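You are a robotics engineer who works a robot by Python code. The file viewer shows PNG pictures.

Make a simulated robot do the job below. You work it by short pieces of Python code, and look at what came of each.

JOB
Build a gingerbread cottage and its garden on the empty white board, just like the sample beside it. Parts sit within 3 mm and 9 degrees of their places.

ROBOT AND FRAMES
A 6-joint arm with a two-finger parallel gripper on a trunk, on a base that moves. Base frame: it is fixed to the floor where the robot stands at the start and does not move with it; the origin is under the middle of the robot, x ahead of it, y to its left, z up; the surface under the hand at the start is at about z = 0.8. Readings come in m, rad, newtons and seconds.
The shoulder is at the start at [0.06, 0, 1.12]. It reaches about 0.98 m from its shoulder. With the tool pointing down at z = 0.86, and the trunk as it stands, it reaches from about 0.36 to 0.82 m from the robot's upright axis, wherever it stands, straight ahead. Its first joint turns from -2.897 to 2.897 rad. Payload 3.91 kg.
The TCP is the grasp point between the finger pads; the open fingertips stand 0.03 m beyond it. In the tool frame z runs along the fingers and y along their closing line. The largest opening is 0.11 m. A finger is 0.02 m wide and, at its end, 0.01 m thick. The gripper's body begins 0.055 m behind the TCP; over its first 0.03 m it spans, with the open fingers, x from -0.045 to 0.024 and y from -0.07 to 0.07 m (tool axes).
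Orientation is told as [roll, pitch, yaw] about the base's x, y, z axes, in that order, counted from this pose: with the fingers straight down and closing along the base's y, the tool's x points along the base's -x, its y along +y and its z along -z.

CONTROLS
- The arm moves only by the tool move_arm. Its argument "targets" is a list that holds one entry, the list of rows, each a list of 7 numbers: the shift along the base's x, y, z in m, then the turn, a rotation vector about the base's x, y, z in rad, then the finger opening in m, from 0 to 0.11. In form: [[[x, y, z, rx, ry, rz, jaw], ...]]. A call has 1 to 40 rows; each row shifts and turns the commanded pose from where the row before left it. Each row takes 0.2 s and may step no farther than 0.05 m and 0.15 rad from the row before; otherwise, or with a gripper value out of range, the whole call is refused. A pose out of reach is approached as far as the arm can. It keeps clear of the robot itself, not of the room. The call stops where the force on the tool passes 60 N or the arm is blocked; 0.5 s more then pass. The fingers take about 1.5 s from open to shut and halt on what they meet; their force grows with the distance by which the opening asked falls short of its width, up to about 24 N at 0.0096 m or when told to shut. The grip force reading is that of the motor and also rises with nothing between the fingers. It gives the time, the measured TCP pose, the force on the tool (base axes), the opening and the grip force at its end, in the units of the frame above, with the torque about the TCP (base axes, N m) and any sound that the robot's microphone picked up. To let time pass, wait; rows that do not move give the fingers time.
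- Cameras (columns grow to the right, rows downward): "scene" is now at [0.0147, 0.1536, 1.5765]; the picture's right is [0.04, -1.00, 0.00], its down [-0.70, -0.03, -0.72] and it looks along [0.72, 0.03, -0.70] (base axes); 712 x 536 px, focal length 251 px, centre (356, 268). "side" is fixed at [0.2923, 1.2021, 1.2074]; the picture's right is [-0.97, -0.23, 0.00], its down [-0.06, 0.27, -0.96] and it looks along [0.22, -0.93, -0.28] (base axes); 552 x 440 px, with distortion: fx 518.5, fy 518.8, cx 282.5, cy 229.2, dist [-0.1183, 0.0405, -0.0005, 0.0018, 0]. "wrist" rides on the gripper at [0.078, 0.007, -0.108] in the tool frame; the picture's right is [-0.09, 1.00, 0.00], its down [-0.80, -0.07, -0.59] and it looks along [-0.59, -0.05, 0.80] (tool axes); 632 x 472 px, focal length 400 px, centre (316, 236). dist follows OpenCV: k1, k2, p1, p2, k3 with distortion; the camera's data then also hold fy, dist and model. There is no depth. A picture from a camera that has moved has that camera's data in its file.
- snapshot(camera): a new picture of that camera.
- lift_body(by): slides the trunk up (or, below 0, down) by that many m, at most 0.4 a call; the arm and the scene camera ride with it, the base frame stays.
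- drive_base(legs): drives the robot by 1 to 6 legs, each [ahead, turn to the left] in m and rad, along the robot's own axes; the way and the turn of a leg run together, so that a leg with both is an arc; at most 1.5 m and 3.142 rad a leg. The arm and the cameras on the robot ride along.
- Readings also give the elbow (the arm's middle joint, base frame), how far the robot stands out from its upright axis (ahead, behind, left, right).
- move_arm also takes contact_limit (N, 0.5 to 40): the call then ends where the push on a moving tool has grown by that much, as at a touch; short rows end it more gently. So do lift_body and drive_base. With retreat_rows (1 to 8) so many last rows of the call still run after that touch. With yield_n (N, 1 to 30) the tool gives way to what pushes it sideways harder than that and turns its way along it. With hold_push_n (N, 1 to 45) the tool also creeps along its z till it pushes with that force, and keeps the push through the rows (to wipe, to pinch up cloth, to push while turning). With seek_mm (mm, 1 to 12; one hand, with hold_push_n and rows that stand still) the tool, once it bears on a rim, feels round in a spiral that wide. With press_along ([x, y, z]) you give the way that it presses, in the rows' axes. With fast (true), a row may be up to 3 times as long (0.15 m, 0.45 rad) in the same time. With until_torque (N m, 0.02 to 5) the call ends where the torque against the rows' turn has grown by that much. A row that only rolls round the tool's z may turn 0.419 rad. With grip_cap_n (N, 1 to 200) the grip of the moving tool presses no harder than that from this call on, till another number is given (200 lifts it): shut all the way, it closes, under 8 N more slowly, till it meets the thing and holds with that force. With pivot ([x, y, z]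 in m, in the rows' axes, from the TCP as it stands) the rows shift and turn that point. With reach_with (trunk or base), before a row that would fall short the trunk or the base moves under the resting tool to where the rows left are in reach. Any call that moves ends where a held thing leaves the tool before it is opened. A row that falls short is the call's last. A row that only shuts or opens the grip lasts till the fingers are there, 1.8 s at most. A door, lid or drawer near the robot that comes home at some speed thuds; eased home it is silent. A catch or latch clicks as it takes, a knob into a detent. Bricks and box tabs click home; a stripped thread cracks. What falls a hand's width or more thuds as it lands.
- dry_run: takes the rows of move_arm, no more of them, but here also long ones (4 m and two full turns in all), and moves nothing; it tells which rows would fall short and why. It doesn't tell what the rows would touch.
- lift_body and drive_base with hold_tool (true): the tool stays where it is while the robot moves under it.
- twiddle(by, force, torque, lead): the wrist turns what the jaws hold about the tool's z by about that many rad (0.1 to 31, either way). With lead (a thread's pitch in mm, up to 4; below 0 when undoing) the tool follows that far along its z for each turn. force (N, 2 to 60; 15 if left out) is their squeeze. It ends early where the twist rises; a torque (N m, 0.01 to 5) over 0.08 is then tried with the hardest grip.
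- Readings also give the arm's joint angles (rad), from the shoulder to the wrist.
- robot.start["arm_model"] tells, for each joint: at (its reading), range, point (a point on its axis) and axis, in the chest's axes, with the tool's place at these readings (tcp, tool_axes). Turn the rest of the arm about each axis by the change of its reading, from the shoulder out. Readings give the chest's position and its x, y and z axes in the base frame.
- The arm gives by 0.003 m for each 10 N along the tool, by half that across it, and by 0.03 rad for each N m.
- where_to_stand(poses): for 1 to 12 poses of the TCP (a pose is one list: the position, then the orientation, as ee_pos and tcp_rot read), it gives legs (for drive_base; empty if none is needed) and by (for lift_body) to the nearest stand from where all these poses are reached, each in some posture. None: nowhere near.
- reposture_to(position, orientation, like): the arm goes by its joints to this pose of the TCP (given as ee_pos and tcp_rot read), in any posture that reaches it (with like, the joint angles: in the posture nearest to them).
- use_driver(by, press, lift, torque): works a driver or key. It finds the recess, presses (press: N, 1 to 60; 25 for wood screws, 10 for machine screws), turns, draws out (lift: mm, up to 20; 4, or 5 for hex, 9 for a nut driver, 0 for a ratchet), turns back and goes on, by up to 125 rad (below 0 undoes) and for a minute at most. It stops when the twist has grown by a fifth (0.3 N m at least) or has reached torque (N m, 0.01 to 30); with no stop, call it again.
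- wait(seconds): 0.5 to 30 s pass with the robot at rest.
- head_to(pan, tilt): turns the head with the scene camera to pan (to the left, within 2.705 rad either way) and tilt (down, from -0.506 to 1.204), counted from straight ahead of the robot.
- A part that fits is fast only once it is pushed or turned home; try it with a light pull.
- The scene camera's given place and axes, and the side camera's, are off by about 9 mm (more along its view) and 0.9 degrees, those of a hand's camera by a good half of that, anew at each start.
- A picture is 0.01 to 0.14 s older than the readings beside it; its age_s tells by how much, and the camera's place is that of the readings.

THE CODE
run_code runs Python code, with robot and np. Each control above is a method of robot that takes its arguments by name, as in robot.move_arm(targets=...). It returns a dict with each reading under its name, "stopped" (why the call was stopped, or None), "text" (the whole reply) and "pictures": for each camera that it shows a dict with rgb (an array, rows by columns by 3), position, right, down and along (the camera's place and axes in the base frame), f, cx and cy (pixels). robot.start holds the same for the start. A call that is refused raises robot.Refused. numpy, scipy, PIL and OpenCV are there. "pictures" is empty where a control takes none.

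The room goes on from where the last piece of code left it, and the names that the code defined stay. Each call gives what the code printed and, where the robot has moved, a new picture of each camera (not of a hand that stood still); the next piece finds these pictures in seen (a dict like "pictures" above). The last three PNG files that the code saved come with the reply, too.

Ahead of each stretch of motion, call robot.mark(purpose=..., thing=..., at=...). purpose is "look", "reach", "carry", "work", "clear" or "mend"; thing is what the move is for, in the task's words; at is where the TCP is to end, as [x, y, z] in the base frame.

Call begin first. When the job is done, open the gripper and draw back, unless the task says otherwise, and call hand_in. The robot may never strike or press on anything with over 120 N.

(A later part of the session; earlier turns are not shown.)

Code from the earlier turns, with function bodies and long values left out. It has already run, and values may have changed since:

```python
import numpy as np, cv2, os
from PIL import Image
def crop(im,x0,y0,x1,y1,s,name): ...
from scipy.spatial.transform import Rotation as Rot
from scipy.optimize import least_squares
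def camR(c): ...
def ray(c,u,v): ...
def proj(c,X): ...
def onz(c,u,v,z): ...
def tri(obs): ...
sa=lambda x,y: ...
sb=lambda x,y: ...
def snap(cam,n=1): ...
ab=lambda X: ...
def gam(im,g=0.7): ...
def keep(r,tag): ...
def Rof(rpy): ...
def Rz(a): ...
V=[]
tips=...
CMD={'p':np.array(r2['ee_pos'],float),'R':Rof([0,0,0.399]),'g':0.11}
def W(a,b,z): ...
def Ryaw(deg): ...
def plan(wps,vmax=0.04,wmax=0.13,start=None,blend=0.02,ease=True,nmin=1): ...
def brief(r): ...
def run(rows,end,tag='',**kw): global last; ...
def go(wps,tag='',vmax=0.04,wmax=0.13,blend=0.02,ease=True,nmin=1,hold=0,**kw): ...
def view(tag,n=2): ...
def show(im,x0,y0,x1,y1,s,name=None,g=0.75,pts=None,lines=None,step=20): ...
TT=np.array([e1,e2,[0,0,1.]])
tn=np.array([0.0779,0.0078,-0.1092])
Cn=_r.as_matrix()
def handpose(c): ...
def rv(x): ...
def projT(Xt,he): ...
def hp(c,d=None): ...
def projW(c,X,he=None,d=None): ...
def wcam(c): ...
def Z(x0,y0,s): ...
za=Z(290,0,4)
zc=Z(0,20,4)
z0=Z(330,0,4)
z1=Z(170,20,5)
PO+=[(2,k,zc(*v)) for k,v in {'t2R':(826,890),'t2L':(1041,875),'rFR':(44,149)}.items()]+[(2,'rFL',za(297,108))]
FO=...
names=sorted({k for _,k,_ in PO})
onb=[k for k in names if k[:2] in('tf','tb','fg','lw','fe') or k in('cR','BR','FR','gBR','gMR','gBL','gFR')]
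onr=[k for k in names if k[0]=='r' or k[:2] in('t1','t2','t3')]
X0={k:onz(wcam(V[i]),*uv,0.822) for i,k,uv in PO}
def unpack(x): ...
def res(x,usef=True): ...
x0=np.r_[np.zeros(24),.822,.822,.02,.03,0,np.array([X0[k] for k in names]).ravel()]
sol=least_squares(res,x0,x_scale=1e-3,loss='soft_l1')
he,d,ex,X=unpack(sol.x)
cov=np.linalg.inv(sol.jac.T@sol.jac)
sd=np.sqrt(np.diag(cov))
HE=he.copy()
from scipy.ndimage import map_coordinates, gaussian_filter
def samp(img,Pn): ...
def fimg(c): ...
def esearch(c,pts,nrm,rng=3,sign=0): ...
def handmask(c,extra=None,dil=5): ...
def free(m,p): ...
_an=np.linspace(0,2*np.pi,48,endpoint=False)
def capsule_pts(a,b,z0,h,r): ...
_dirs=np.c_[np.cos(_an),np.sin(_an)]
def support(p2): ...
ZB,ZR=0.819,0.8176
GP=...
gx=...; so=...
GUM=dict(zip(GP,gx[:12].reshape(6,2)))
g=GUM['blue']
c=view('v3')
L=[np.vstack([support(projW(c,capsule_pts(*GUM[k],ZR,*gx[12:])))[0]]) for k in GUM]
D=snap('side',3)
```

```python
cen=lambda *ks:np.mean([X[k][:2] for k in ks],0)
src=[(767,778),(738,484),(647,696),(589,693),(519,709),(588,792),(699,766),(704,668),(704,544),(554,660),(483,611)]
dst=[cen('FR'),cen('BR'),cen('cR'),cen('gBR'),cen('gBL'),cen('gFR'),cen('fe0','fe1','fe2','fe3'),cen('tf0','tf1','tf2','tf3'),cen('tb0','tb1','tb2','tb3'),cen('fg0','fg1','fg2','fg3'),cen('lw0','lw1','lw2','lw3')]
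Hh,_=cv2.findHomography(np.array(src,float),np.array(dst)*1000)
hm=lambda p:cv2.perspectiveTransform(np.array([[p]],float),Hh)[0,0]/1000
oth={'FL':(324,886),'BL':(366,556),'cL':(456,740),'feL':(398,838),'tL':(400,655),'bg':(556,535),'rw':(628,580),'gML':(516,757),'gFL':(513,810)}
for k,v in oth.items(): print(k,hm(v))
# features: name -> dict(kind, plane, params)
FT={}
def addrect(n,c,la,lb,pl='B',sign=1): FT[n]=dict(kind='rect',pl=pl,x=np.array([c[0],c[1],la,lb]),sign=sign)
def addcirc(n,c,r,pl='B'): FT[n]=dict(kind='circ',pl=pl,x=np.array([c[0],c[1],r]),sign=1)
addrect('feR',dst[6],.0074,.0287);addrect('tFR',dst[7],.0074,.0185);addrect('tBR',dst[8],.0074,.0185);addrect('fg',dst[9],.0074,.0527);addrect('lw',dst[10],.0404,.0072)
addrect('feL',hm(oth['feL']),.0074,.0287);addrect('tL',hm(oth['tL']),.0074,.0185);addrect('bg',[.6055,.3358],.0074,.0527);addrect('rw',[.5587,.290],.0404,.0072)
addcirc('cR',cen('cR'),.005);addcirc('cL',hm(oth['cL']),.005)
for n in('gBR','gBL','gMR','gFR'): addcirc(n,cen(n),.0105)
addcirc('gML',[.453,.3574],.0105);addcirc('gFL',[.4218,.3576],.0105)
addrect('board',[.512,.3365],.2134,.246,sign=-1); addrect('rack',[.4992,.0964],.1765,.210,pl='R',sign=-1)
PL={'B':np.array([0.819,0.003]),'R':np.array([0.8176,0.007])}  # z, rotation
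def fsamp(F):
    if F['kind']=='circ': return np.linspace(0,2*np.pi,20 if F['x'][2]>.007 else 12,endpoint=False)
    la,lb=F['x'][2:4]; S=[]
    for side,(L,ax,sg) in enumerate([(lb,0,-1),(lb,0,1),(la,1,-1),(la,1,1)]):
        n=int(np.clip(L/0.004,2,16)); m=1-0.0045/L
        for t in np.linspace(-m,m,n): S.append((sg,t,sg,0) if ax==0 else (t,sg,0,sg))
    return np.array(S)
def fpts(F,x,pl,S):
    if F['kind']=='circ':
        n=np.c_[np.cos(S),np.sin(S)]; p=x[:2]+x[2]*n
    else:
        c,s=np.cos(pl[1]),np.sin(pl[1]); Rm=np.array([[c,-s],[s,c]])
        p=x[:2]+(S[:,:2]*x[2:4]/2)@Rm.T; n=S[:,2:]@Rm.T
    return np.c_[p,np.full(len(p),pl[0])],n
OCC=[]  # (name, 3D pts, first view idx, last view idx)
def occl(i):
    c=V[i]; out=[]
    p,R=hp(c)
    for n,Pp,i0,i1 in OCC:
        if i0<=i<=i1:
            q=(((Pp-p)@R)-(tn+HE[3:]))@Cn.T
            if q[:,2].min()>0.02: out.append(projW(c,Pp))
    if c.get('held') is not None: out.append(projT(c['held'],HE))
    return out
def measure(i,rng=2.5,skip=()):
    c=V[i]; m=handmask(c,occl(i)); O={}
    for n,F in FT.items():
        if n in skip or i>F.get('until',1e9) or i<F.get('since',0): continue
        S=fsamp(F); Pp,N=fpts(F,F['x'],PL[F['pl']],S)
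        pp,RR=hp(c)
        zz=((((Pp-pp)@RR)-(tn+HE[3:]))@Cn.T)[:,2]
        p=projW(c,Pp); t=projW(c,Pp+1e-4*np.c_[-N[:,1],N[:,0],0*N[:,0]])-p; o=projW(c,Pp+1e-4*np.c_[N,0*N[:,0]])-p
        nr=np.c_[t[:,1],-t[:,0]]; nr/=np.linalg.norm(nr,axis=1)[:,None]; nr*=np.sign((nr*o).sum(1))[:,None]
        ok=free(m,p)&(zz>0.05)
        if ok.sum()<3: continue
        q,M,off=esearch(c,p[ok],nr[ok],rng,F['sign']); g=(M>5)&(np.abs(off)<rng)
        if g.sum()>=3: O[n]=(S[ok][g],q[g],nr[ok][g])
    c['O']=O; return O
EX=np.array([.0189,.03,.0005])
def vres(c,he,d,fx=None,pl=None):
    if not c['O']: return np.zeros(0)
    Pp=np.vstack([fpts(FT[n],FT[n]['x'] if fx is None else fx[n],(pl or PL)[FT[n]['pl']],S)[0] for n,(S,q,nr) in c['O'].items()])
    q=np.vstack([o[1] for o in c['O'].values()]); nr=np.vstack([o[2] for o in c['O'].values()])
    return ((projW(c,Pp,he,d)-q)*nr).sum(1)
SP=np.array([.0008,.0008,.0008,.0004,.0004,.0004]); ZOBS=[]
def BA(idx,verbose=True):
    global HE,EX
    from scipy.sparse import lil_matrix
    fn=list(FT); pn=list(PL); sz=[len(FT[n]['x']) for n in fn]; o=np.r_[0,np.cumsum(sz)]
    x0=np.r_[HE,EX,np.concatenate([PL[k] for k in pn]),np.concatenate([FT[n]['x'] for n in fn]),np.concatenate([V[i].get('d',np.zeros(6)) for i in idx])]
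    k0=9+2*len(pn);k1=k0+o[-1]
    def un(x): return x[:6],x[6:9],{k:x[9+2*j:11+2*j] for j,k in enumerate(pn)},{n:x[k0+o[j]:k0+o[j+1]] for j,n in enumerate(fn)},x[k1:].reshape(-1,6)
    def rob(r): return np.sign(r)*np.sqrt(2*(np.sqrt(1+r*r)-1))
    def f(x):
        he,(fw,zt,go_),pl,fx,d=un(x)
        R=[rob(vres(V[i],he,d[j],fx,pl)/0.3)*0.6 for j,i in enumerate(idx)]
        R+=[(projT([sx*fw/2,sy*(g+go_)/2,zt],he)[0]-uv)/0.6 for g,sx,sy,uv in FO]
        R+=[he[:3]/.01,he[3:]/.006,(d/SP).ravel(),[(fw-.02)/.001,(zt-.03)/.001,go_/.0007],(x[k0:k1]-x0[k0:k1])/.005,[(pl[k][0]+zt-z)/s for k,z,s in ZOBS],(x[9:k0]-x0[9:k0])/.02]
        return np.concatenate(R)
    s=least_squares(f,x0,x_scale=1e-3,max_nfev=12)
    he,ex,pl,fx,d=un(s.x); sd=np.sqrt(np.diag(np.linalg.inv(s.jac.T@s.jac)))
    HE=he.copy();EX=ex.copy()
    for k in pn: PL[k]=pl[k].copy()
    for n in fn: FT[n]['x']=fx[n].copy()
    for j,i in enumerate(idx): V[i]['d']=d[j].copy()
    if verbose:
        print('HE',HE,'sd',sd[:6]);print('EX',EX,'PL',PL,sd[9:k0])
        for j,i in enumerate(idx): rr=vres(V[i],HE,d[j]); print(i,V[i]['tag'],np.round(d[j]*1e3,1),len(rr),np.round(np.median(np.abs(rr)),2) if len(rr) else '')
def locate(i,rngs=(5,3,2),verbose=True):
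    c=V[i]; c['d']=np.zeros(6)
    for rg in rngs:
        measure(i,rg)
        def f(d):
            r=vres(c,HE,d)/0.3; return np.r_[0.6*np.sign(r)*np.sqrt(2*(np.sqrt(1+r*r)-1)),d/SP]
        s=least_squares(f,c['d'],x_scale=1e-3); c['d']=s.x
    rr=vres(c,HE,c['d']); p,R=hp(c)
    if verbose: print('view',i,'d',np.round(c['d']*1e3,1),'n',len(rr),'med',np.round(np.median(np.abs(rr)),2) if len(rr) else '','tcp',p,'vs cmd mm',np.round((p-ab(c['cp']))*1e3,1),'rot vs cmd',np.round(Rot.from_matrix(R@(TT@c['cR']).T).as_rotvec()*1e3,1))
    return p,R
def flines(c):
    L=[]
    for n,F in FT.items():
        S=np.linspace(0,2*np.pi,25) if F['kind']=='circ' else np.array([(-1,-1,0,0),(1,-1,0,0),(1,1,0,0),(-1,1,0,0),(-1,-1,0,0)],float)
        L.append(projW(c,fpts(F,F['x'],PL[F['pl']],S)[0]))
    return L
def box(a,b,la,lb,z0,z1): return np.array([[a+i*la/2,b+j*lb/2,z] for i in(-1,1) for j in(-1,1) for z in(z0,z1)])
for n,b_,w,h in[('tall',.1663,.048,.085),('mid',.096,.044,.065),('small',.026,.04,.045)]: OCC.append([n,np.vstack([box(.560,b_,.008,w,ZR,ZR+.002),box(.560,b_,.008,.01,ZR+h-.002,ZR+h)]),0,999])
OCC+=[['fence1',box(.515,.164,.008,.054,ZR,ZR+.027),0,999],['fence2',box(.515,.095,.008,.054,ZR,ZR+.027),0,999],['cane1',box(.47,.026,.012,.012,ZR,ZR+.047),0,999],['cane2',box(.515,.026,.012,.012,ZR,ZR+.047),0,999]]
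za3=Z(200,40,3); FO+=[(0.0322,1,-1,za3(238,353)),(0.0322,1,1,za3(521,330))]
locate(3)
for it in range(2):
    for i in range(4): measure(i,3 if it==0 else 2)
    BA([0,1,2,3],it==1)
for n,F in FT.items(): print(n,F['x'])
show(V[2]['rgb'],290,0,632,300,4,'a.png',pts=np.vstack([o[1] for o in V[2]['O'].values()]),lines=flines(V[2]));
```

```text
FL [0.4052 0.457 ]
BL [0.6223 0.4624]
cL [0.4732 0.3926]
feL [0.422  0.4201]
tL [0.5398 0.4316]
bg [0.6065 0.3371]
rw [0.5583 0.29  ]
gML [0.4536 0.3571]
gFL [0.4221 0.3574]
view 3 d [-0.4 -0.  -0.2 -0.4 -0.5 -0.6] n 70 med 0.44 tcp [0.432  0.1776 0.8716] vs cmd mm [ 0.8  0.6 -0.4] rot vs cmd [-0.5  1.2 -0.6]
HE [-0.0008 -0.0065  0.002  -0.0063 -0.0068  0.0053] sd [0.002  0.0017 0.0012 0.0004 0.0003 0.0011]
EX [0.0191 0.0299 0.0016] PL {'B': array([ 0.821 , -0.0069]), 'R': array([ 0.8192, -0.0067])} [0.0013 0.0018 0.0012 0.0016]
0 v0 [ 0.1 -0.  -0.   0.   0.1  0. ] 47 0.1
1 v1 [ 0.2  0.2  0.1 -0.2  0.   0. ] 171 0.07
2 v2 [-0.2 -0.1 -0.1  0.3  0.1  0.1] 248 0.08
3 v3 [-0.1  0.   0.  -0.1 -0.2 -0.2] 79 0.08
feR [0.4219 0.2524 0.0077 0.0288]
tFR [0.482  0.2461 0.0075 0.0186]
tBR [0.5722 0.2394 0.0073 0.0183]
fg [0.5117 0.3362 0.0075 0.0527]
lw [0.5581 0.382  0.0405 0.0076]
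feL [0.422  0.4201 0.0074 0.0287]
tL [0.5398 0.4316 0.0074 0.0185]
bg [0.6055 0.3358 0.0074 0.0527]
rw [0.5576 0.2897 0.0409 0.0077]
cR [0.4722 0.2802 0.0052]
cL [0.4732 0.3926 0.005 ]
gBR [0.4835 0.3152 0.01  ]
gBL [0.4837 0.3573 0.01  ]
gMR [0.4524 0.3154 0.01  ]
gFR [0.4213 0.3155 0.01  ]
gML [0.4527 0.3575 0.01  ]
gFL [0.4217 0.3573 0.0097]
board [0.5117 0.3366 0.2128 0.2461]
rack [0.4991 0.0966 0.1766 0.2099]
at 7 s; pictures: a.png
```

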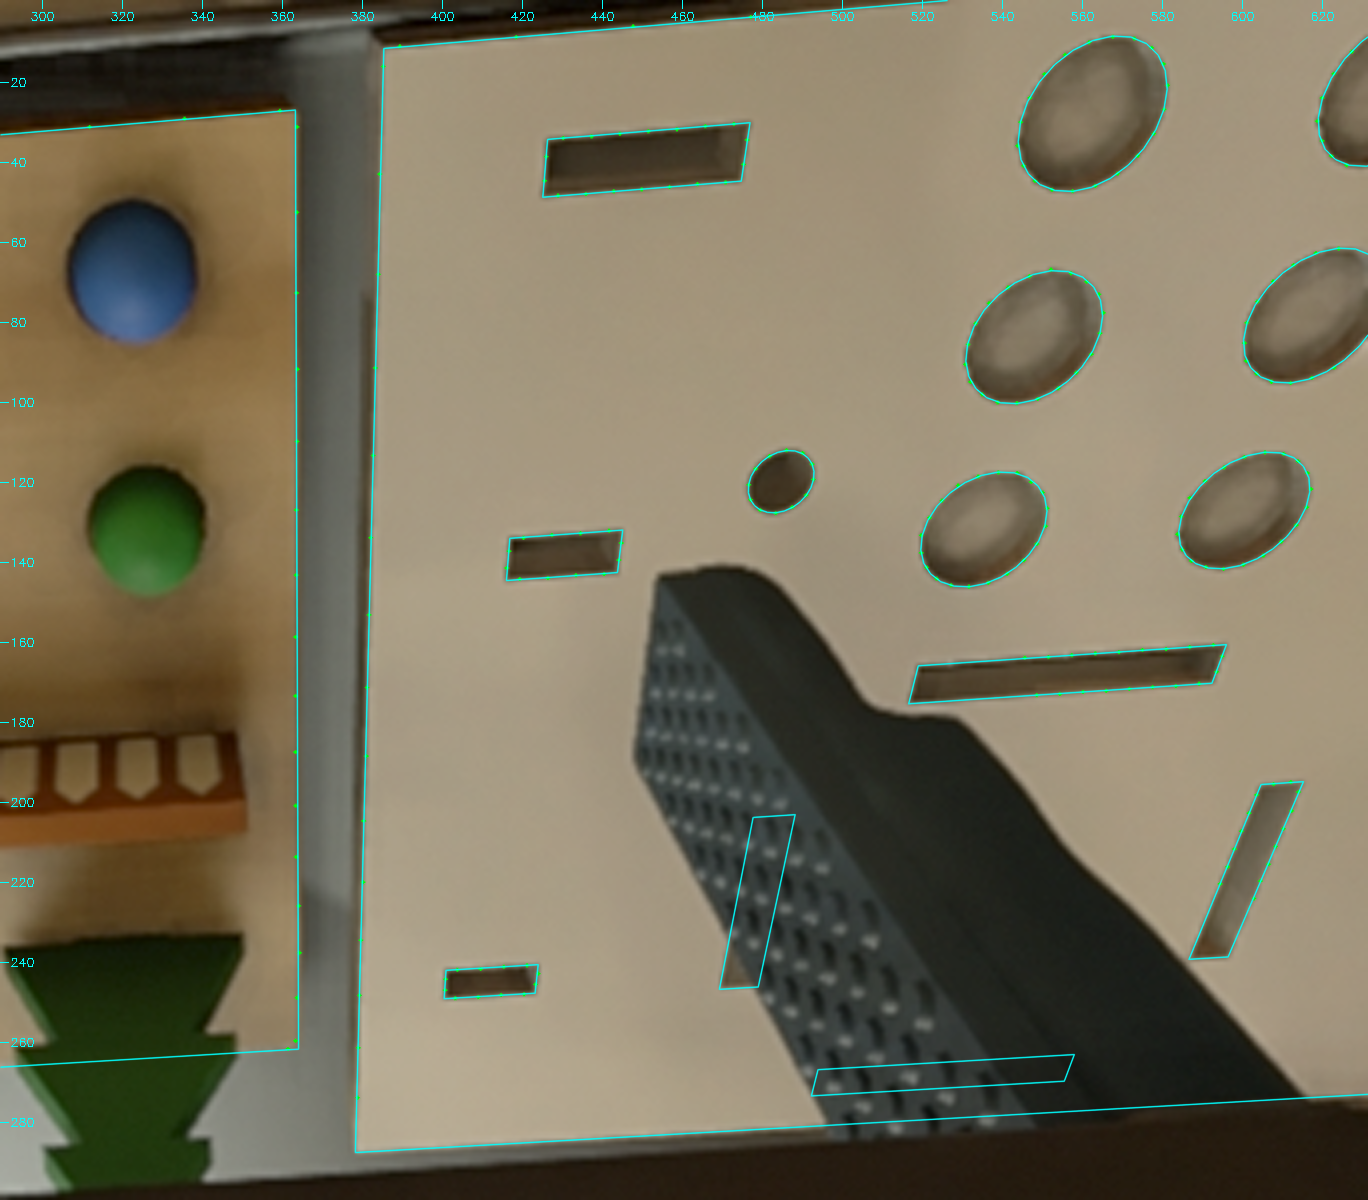

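```python
ZB,ZR=PL['B'][0],PL['R'][0]
def gum_pts(a,b,z0,h,r,hz=None):
    hz=hz or r
    L=[np.c_[a+r*np.cos(_an),b+r*np.sin(_an),np.full(48,z0)]]
    for el in np.linspace(0,np.pi/2,14): L.append(np.c_[a+r*np.cos(el)*np.cos(_an),b+r*np.cos(el)*np.sin(_an),np.full(48,z0+h-hz+hz*np.sin(el))])
    return np.vstack(L)
def fitgum(keys,views,shape,free_shape=False):
    n=len(keys); gx=np.r_[np.array([GUM[k] for k in keys]).ravel(),shape]
    mod=lambda x,k:np.vstack([gum_pts(*x[2*k:2*k+2],ZR,x[-3],x[-2]),np.c_[x[2*k]+x[-1]*np.cos(_an),x[2*k+1]+x[-1]*np.sin(_an),np.full(48,ZR)]])
    for it in range(3):
        ob=[]
        for i in views:
            m=handmask(V[i],[projT(V[i]['held'],HE)] if V[i].get('held') is not None else None)
            for k in range(n):
                p,_=support(projW(V[i],mod(gx,k)))
                q,M,off=esearch(V[i],p,_dirs,3 if it==0 else 2); ok=free(m,p)&(M>5)
                if ok.sum()>30: ob.append((i,k,ok,(q*_dirs).sum(1)))
        f=lambda x:np.concatenate([(support(projW(V[i],mod(x,k)))[1]-s)[ok] for i,k,ok,s in ob]+[(x[-3:]-shape)*(1e2 if free_shape else 1e5)])
        so=least_squares(f,gx,x_scale=1e-3,loss='soft_l1',f_scale=.3); gx=so.x
    for j,k in enumerate(keys): GUM[k]=gx[2*j:2*j+2]
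    print({k:GUM[k] for k in keys},gx[-3:],np.median(np.abs(so.fun))); return gx[-3:]
GS=fitgum(list(GUM),[1,2,3],np.array([.015,.009,.01]),True)
def offs(i=-1):
    c=V[i]; return hp(c)[0]-ab(c['cp'])
def Wv(x): return TT.T@np.array(x,float)
print(offs())
g=GUM['blue']; o=offs()
robot.mark(purpose='reach',thing='blue gumdrop',at=list(W(g[0],g[1],0.8505)))
tgt=np.array([g[0],g[1],ZR+0.0312])-o
rows,end=plan([(Wv(tgt+[0,0,.005]),None,None)],vmax=0.005,ease=False)
rows2,end=plan([(Wv(tgt),None,None)],vmax=0.0017,ease=False,start=end)
r=run(rows+rows2,end,'down_blue',contact_limit=3)
c=view('v4'); locate(len(V)-1)
```

```text
{'blue': array([0.4313, 0.1772]), 'purple': array([0.431 , 0.1272]), 'yellow': array([0.4305, 0.0774]), 'green': array([0.4715, 0.1769]), 'orange': array([0.4712, 0.1268]), 'red': array([0.4711, 0.0767])} [0.015  0.0088 0.0101] 0.23311917560386064
[0.001  0.0009 0.    ]
t 8.7 abz [0.4311 0.1766 0.8498] err mm [ 0.9  0.3 -0.6] roterr [0.    0.002 0.001] F [-0.6, 0.7, 1.6]  T [0.0, -0.01, -0.04] gap 0.0322 0.2 trunk 0.065   
view 4 d [-0.  -0.1  0.  -0.  -0.1  0.1] n 53 med 0.14 tcp [0.4313 0.1764 0.8504] vs cmd mm [ 1.   0.1 -0.1] rot vs cmd [0.5 1.6 0.2]
at 9 s; pictures: scene, wrist, side
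```

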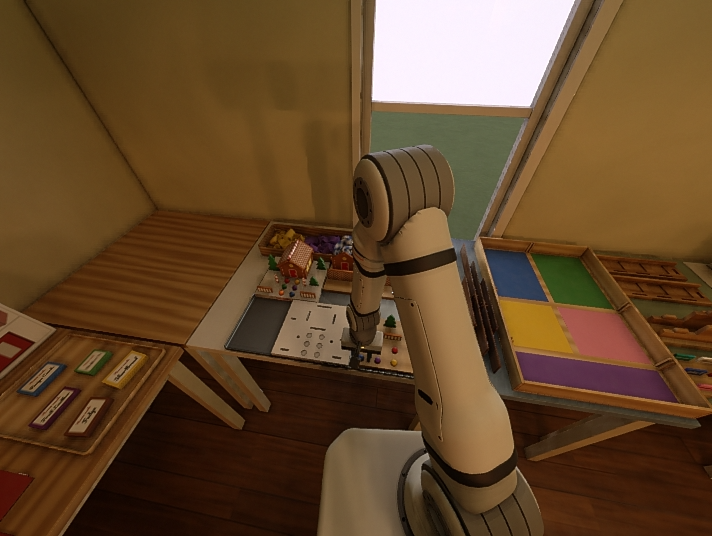

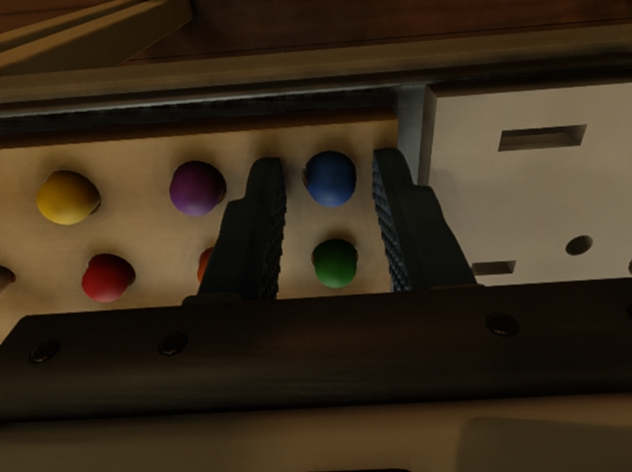

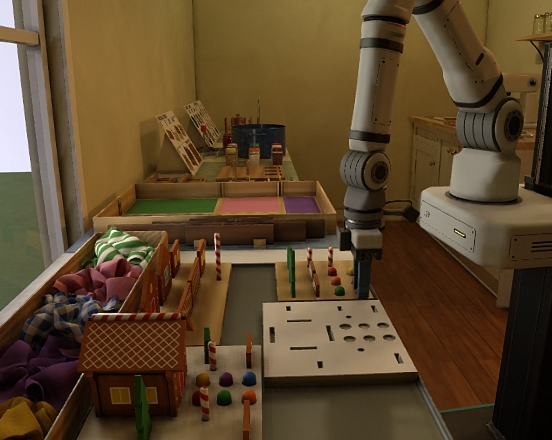

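```python
def grip(g,tag='',hold=2,**kw):
    rows=[[0,0,0,0,0,0,g]]*(1+hold); return run(rows,{'g':g},tag,**kw)
r=grip(0.0,'grip_blue',grip_cap_n=10); print(r['text'])
c=view('v5'); locate(len(V)-1)
show(c['rgb'],240,120,440,260,6,'a.png');
```

```text
t 10.5 abz [0.4313 0.1769 0.8495] err mm [ 1.   0.6 -0.9] roterr [0.    0.002 0.001] F [-0.5, 0.1, 0.8] [-0.24, 0.0, 0.39] T [-0.03, 0.01, 0.0] gap 0.0173 8.0 trunk 0.065   
t: 10.5
ee_pos: [0.3628, 0.2927, 0.8495]
tcp_rot: [0.001, 0.002, 0.291]
force: [-0.5, 0.1, 0.8]
mean force: [-0.24, 0.0, 0.39]
wrist_torque: [-0.03, 0.01, 0.0]
finger_gap: 0.0173
gripper_force: 8.0
joint angles: [-0.436, 0.648, 0.0, 2.356, 0.01, 0.14, 0.536]
elbow: [0.307, 0.2281, 1.4171]
joints allow a turn about the tool's z of: [2.443, -3.491]
trunk travel left (down, up): [-0.545, 0.065]
robot x, y, heading: [0.0669, -0.0002, 0.396]
stands out: [0.439, 0.26, 0.263, 0.263]
chest position: [0.0665, 0.0038, 1.12]
chest axes: [[0.9214, 0.3886, -0.0001], [-0.3886, 0.9214, 0.0], [0.0001, 0.0001, 1.0]]
head pan, tilt: [0.038, 0.771]
view 5 d [-0.1 -0.   0.2 -0.   0.   0. ] n 61 med 0.12 tcp [0.4314 0.1768 0.85  ] vs cmd mm [ 1.2  0.5 -0.4] rot vs cmd [0.6 1.8 0.4]
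at 11 s; pictures: scene, wrist, side, a.png
```

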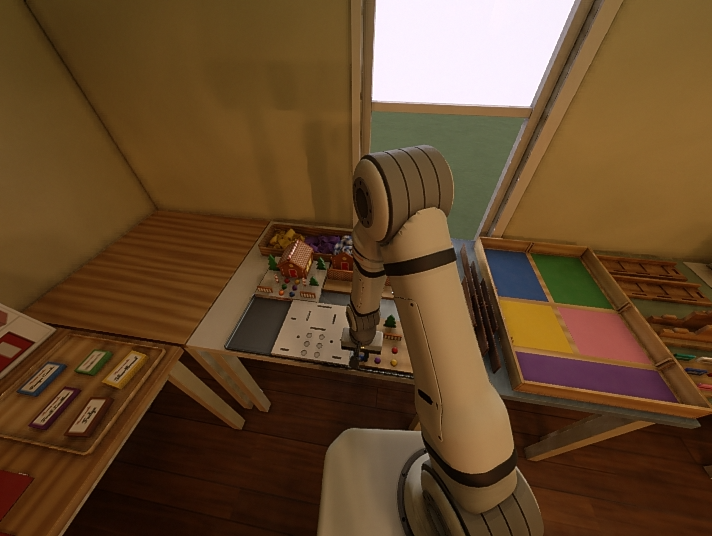

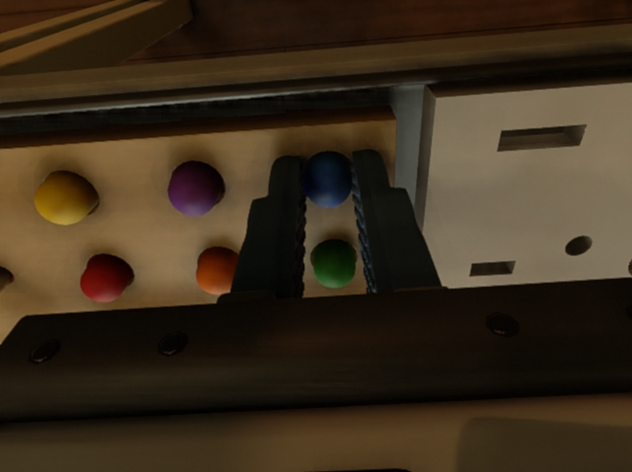

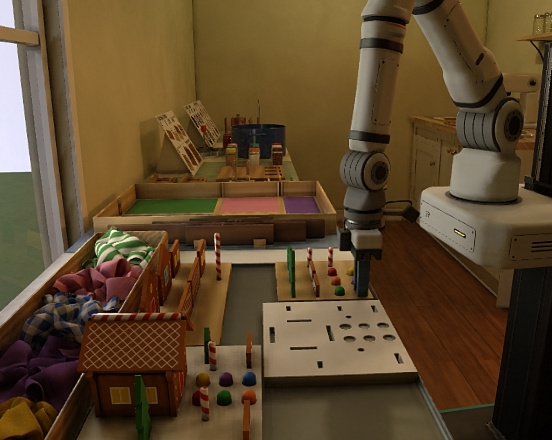

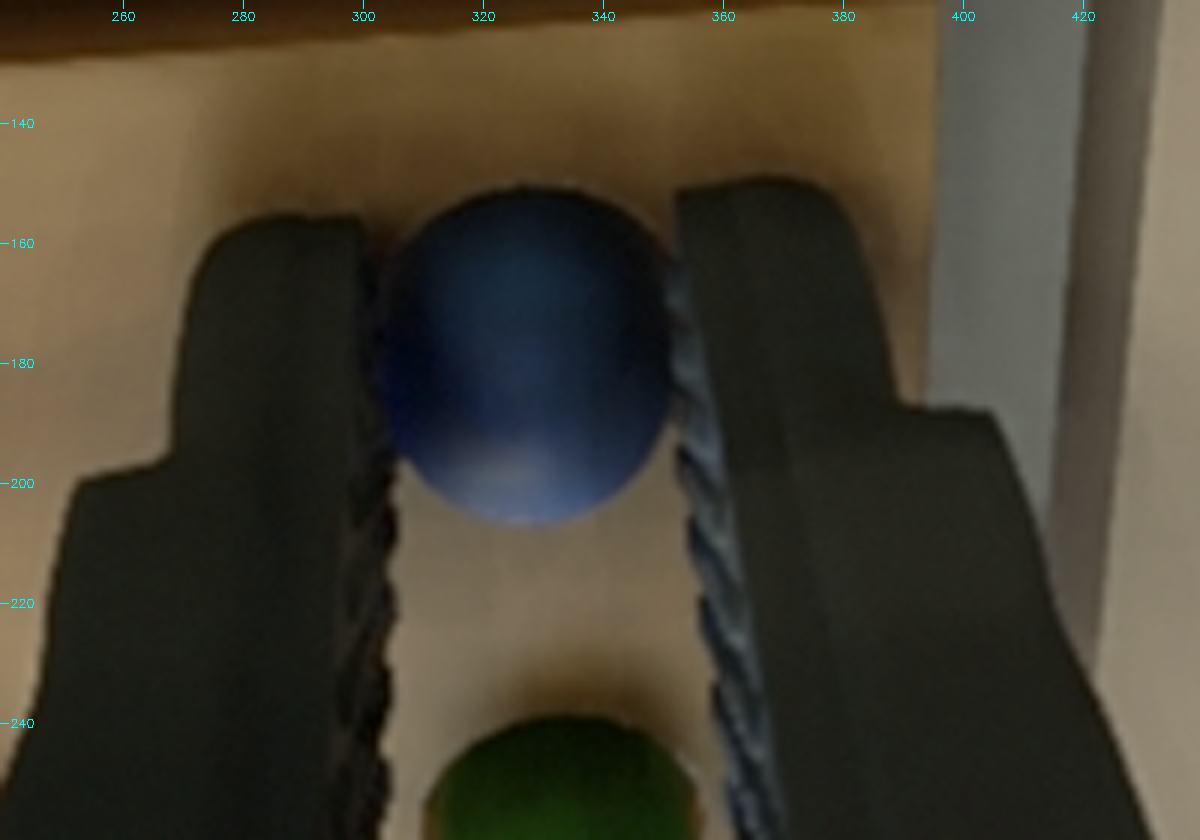

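```python
zz=Z(240,120,6); FO+=[(0.0173,1,-1,zz(359,217)),(0.0173,1,1,zz(677,190))]
def cur(): return ab(CMD['p'])
h=FT['gFR']['x']; p=cur()
robot.mark(purpose='carry',thing='blue gumdrop',at=list(W(h[0],h[1],0.852)))
o=offs(); 
r=go([(Wv(p+[0,0,.035]),None,None),(Wv([h[0]-o[0],h[1]-o[1],.887]),None,None),(Wv([h[0]-o[0],h[1]-o[1],.864]),None,None)],'pre_place_blue',vmax=0.03,blend=0.015)
c=view('v6'); HG=box(0,0,.018,.018,.015,.034); c['held']=HG; locate(len(V)-1)
show(c['rgb'],160,60,632,300,3,'a.png',lines=flines(c));
```

```text
t 12.6 abz [0.4206 0.3146 0.8642] err mm [ 0.5 -0.4  0.2] roterr [0.    0.002 0.001] F [-0.6, -0.1, 0.4]  T [0.01, -0.03, 0.02] gap 0.0173 8.8 trunk 0.065   
view 6 d [-0.5 -0.4  0.4  0.3  0.7  0. ] n 126 med 0.22 tcp [0.4207 0.3156 0.8644] vs cmd mm [0.6 0.6 0.4] rot vs cmd [0.5 2.4 0.3]
at 13 s; pictures: scene, wrist, side, a.png
```

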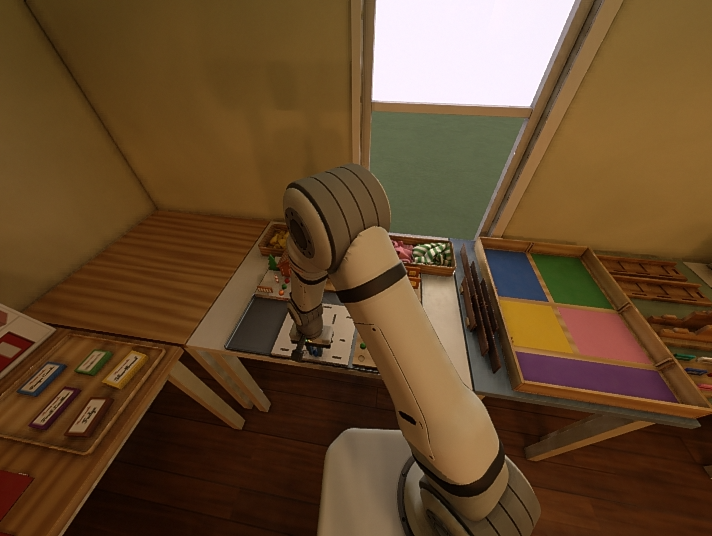

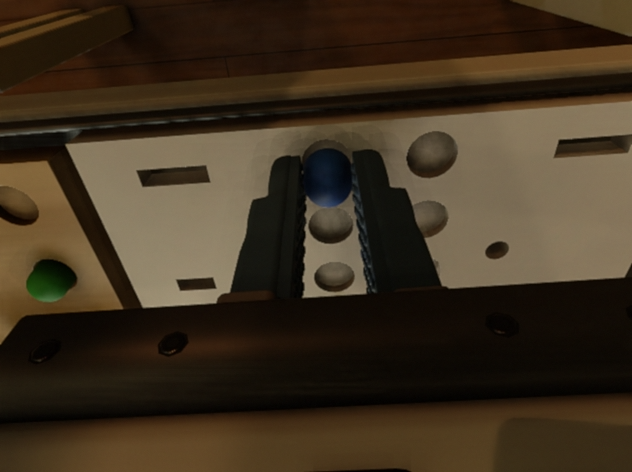

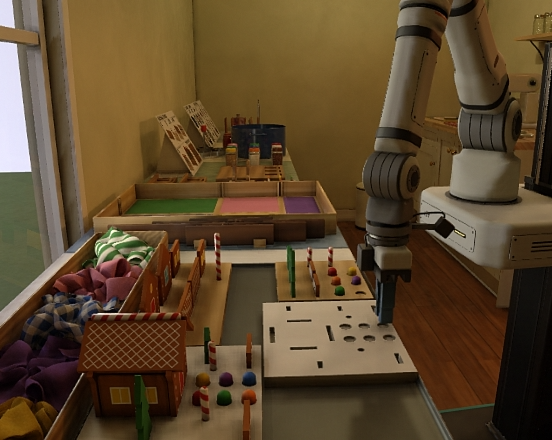

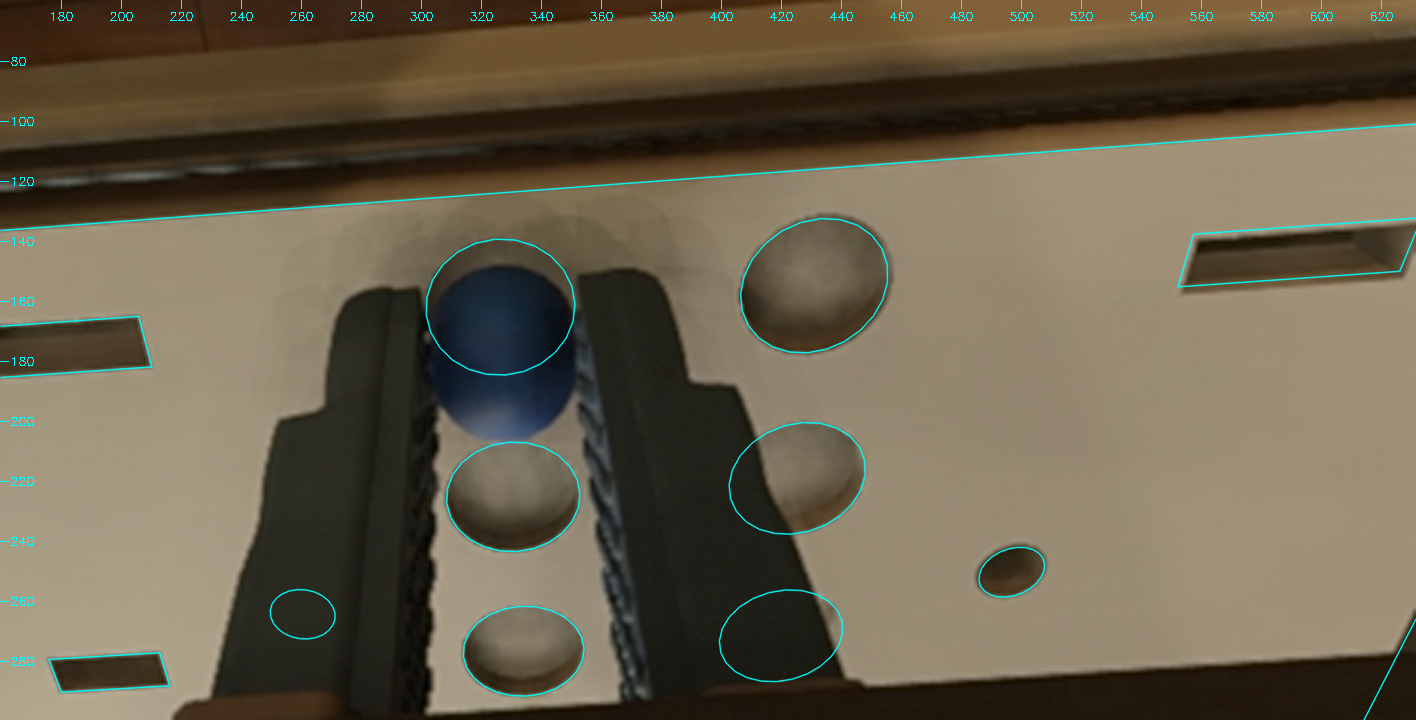

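```python
FT['feL']['x'][0]+=0.0007
for i in(3,4,5,6): measure(i,3)
BA([0,1,2,3,4,6],False)
for i in(0,1,2,3,4,6): measure(i,2)
BA([0,1,2,3,4,6]); ZB,ZR=PL['B'][0],PL['R'][0]
for n in('gFR','gFL','feL','cL','board'): print(n,FT[n]['x'])
locate(5); GS=fitgum(list(GUM),[1,2,3,4],GS,True)
pg=hp(V[5])[0]; inh=GUM['blue']-pg[:2]; print('in hand',inh,'tip over rack',pg[2]-ZR-EX[1])
def descend(tgt,tag,slow=0.006,lim=2.5,v=0.005,vs=0.0015,R=None,g=None,hold=0,**kw):
    """tgt in table coords (commanded); last `slow` metres in short rows"""
    tgt=np.array(tgt,float); rows=[]; end=dict(CMD)
    if cur()[2]-tgt[2]>slow+1e-3:
        rows,end=plan([(Wv(tgt+[0,0,slow]),R,g)],vmax=v,ease=False)
    rows2,end=plan([(Wv(tgt),R,g)],vmax=vs,ease=False,start=end)
    rows+=rows2; rows+=[[0,0,0,0,0,0,rows[-1][6]]]*hold
    return run(rows,end,tag,contact_limit=lim,**kw)
h=FT['gFR']['x']; o=offs(6)
r=descend([h[0]-inh[0]-o[0],h[1]-o[1],pg[2]+ZB-ZR-o[2]],'place_blue',hold=2)
c=view('v7'); c['held']=HG; locate(len(V)-1)
show(c['rgb'],240,120,440,260,6,'a.png',lines=flines(c));
```

```text
HE [-0.0004 -0.0076  0.0027 -0.0061 -0.007   0.0051] sd [0.0014 0.0012 0.001  0.0003 0.0002 0.0011]
EX [0.0192 0.0299 0.0018] PL {'B': array([ 0.8215, -0.0058]), 'R': array([ 0.8192, -0.0058])} [0.0011 0.0014 0.0011 0.0013]
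0 v0 [ 0.1  0.   0.2 -0.   0.1  0. ] 45 0.1
1 v1 [ 0.1  0.3  0.1 -0.3 -0.  -0.1] 171 0.08
2 v2 [-0.3 -0.1  0.1  0.3  0.  -0. ] 250 0.08
3 v3 [-0.1 -0.   0.  -0.1 -0.3 -0.2] 79 0.07
4 v4 [ 0.  -0.1 -0.1 -0.  -0.2  0.2] 53 0.11
6 v6 [ 0.  -0.1  0.   0.2  0.4  0.2] 132 0.07
gFR [0.4209 0.3151 0.01  ]
gFL [0.4212 0.3572 0.0101]
feL [0.4226 0.4203 0.0078 0.0286]
cL [0.4726 0.3921 0.0053]
board [0.5112 0.3366 0.2125 0.2461]
view 5 d [ 0.  -0.1  0.1 -0.  -0.   0.1] n 61 med 0.1 tcp [0.4314 0.1768 0.85  ] vs cmd mm [ 1.2  0.5 -0.4] rot vs cmd [0.7 1.7 0.2]
{'blue': array([0.4312, 0.1772]), 'purple': array([0.4309, 0.1271]), 'yellow': array([0.4305, 0.0774]), 'green': array([0.4714, 0.1769]), 'orange': array([0.471 , 0.1268]), 'red': array([0.4709, 0.0768])} [0.0149 0.0089 0.0101] 0.25363095155641346
in hand [-0.0003  0.0004] tip over rack 0.0009585955927497655
t 14.3 abz [0.4217 0.3156 0.8553] err mm [1.  0.8 3.5] roterr [0.    0.002 0.001] F [0.3, -0.1, 0.4]  T [0.01, -0.01, 0.0] gap 0.0173 8.7 trunk 0.065 STOP stopped in row 6: the force on the tool changed by as much as was asked; the commanded pose now lies on the row's line, as far along as the tool got 
view 7 d [ 0.1 -0.1 -0.  -1.2 -0.3 -0.1] n 105 med 0.1 tcp [0.421  0.3154 0.8553] vs cmd mm [0.2 0.6 3.5] rot vs cmd [0.6 2.4 0.3]
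at 14 s; pictures: scene, wrist, side, a.png
```

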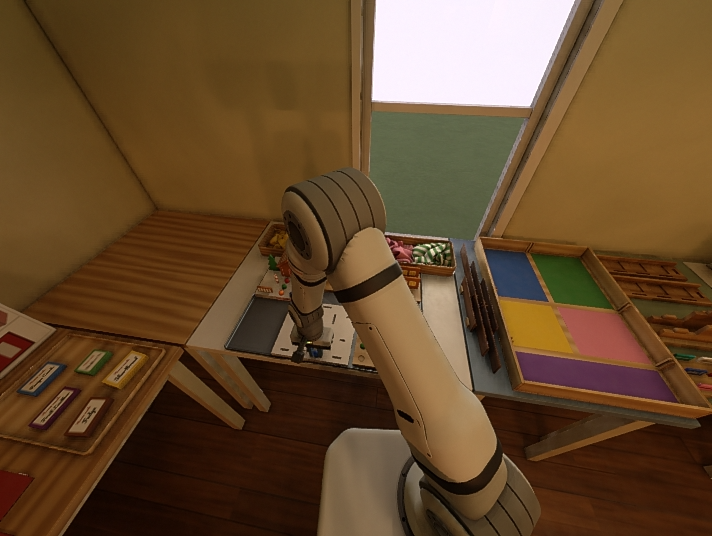

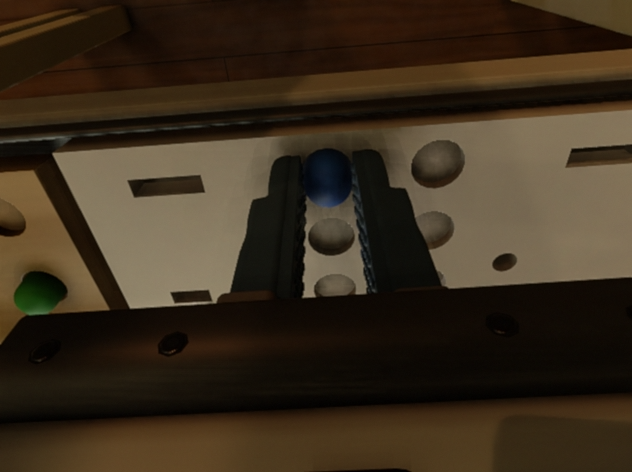

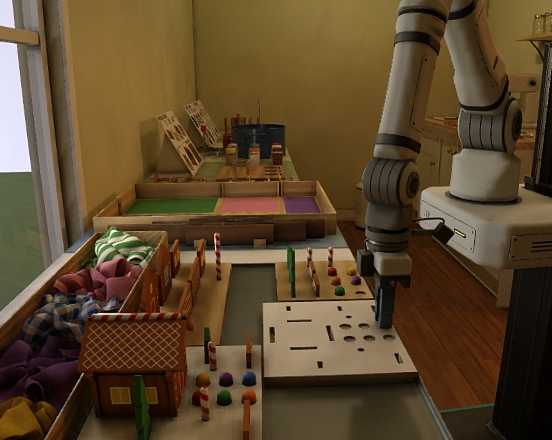

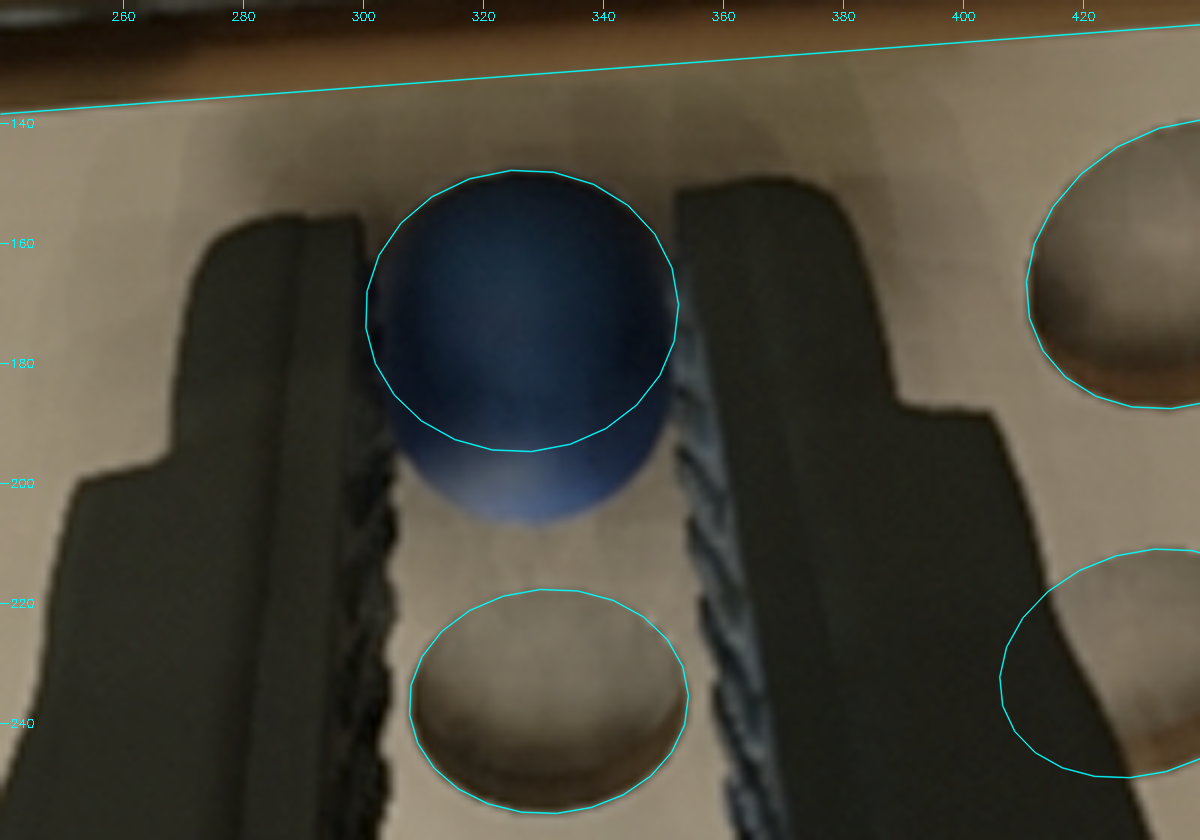

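```python
def circ(a,b,z,r): 
    t=np.linspace(0,2*np.pi,49); return np.c_[a+r*np.cos(t),b+r*np.sin(t),np.full(49,z)]
c=V[6]; g=GUM['blue']; h=FT['gFL']['x']; h2=FT['gMR']['x']
A=show(c['rgb'],0,175,60,235,10,g=.6,lines=[projW(c,circ(*g,ZR,.01))],pts=projW(c,circ(*g,ZR-.003,.01))[::3])
B=show(c['rgb'],400,125,460,185,10,g=.6,lines=[projW(c,circ(*h[:2],ZB,.01))],pts=projW(c,circ(*h[:2],ZB-.003,.01))[::3])
A2=show(c['rgb'],0,175,60,235,10,g=.6);B2=show(c['rgb'],400,125,460,185,10,g=.6)
Image.fromarray(np.vstack([np.hstack([A,B]),np.hstack([A2,B2])])).save('a.png')
p5,R5=hp(V[5])
def inhand_gum(c,top):
    # x,y,bottom z,r in tool frame
    def mod(x): 
        P_=gum_pts(x[0],x[1],0,x[2]-top,x[3]); P_[:,2]=x[2]-P_[:,2]; return P_
    x=np.array([0,0,.033,.009])
    use=np.abs(_dirs[:,0])<0.85
    for it in range(3):
        p,_=support(projT(mod(x),HE)); q,M,off=esearch(c,p,_dirs,3 if it==0 else 2); ok=use&(M>3); s=(q*_dirs).sum(1)
        so=least_squares(lambda y:(support(projT(mod(y),HE))[1]-s)[ok],x,x_scale=1e-3,loss='soft_l1',f_scale=.3); x=so.x
    return x,np.median(np.abs(so.fun)),support(projT(mod(x),HE))[0]
for top in(-1e-3,0,1e-3):
    x,e,L=inhand_gum(V[6],p5[2]-(ZR+GS[0])+top); print(top,x,e,'height',x[2]-(p5[2]-(ZR+GS[0])+top))
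show(V[6]['rgb'],290,130,370,220,10,'b.png',g=.5,pts=L);
D=snap('side',4); show(D['rgb'],340,290,420,350,12,'c.png');
```

```text
-0.001 [ 0.0014 -0.      0.0328  0.0091] 0.0754096832683544 height 0.01792567623896408
0 [ 0.0008 -0.      0.034   0.0092] 0.0799532044449478 height 0.01804497551715946
0.001 [ 0.0002 -0.0001  0.0351  0.0092] 0.07863249507341408 height 0.01820961836462806
at 14 s; pictures: a.png, b.png, c.png
```

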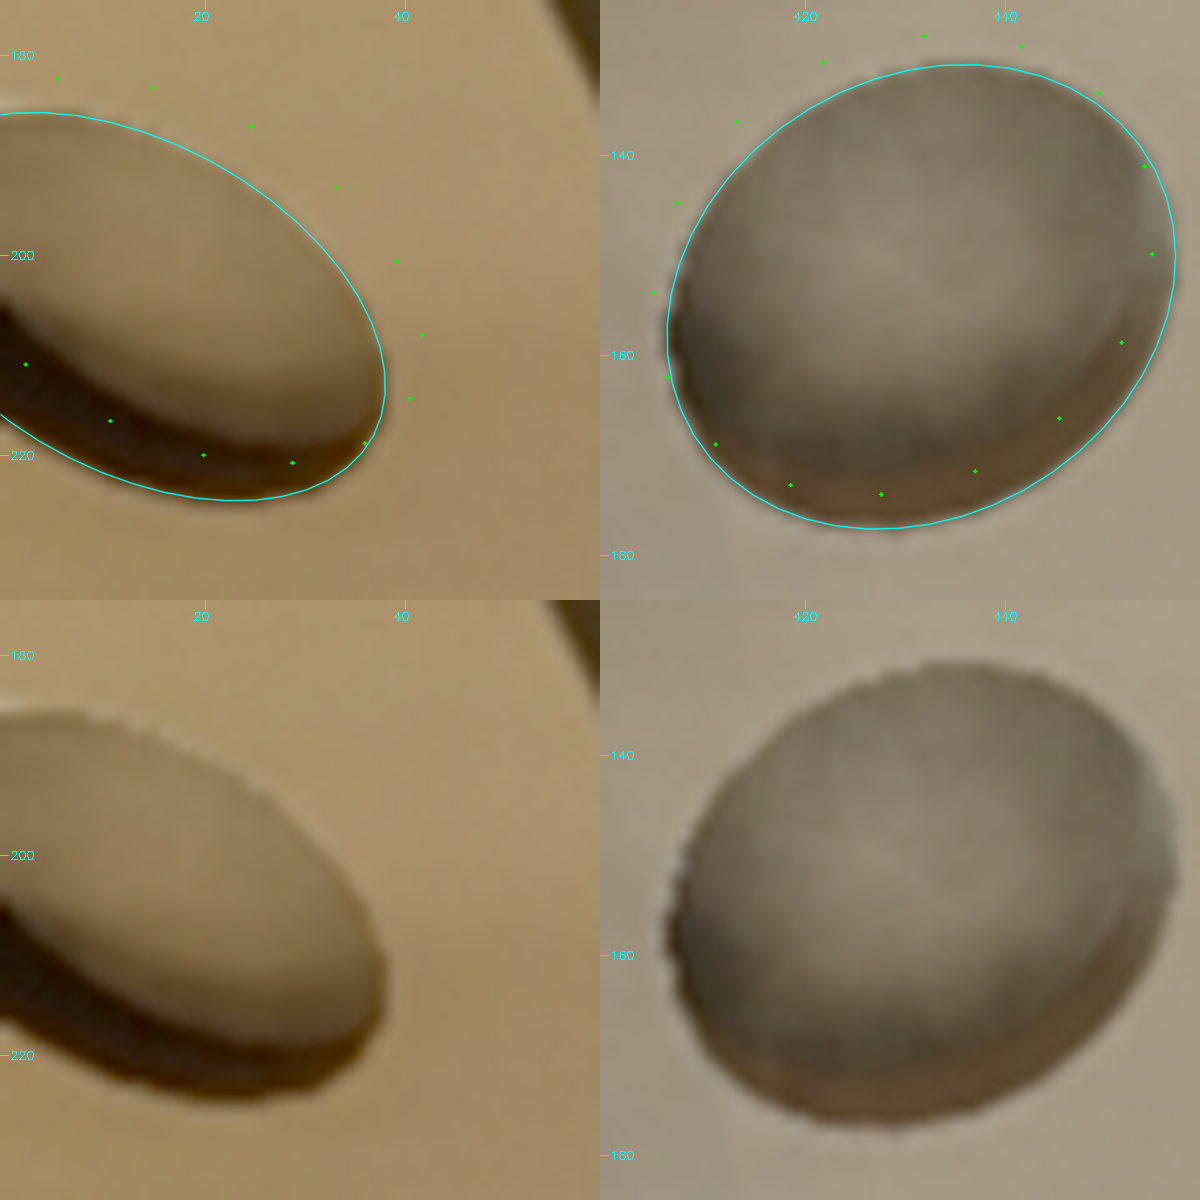

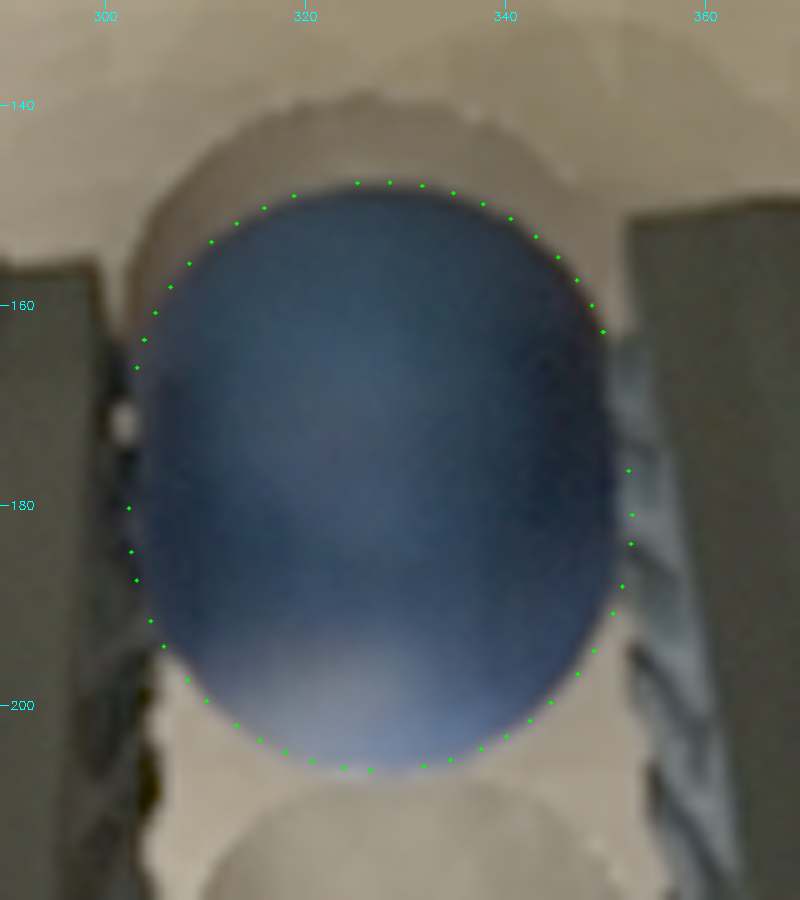

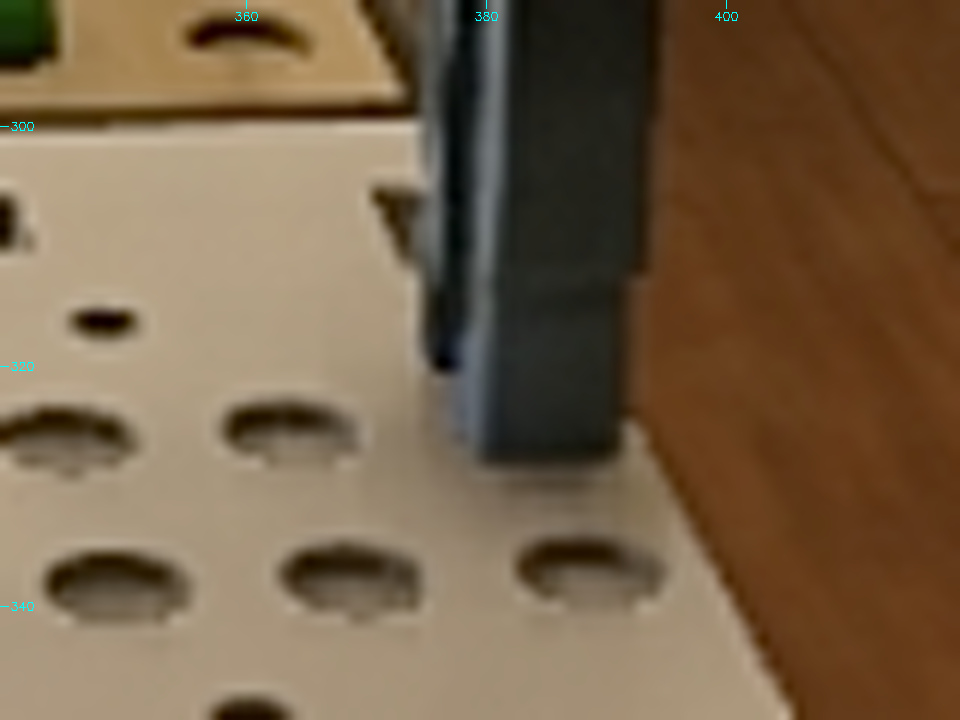

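```python
def resync_z(i=-1,oz=0.0002):
    p=cur(); p[2]=hp(V[i])[0][2]-oz; CMD['p']=Wv(p); V[i]['cp']=CMD['p'].copy()
resync_z()
p=cur()
rows,end=plan([(Wv(p+[.0006,-.0003,0]),None,None)],ease=False)
rows2,end=plan([(Wv([p[0]+.0006,p[1]-.0003,0.8521]),None,None)],vmax=.001,ease=False,start=end)
r=run(rows+rows2+[[0,0,0,0,0,0,0.]]*2,end,'place_blue2',contact_limit=4)
c=view('v8'); c['held']=HG; locate(len(V)-1)
show(c['rgb'],240,120,440,260,6,'a.png',lines=flines(c));
```

```text
t 15.8 abz [0.4206 0.3146 0.8528] err mm [-0.8  0.1  0.7] roterr [0.    0.002 0.001] F [0.0, -0.6, -0.2] [0.18, -0.06, -0.13] T [0.03, 0.05, 0.01] gap 0.0173 8.0 trunk 0.065   
view 8 d [ 0.4 -0.1 -0.6  0.2 -0.4  0.3] n 103 med 0.1 tcp [0.4213 0.3147 0.8531] vs cmd mm [-0.1  0.2  1. ] rot vs cmd [0.4 2.4 0.3]
at 16 s; pictures: scene, wrist, side, a.png
```

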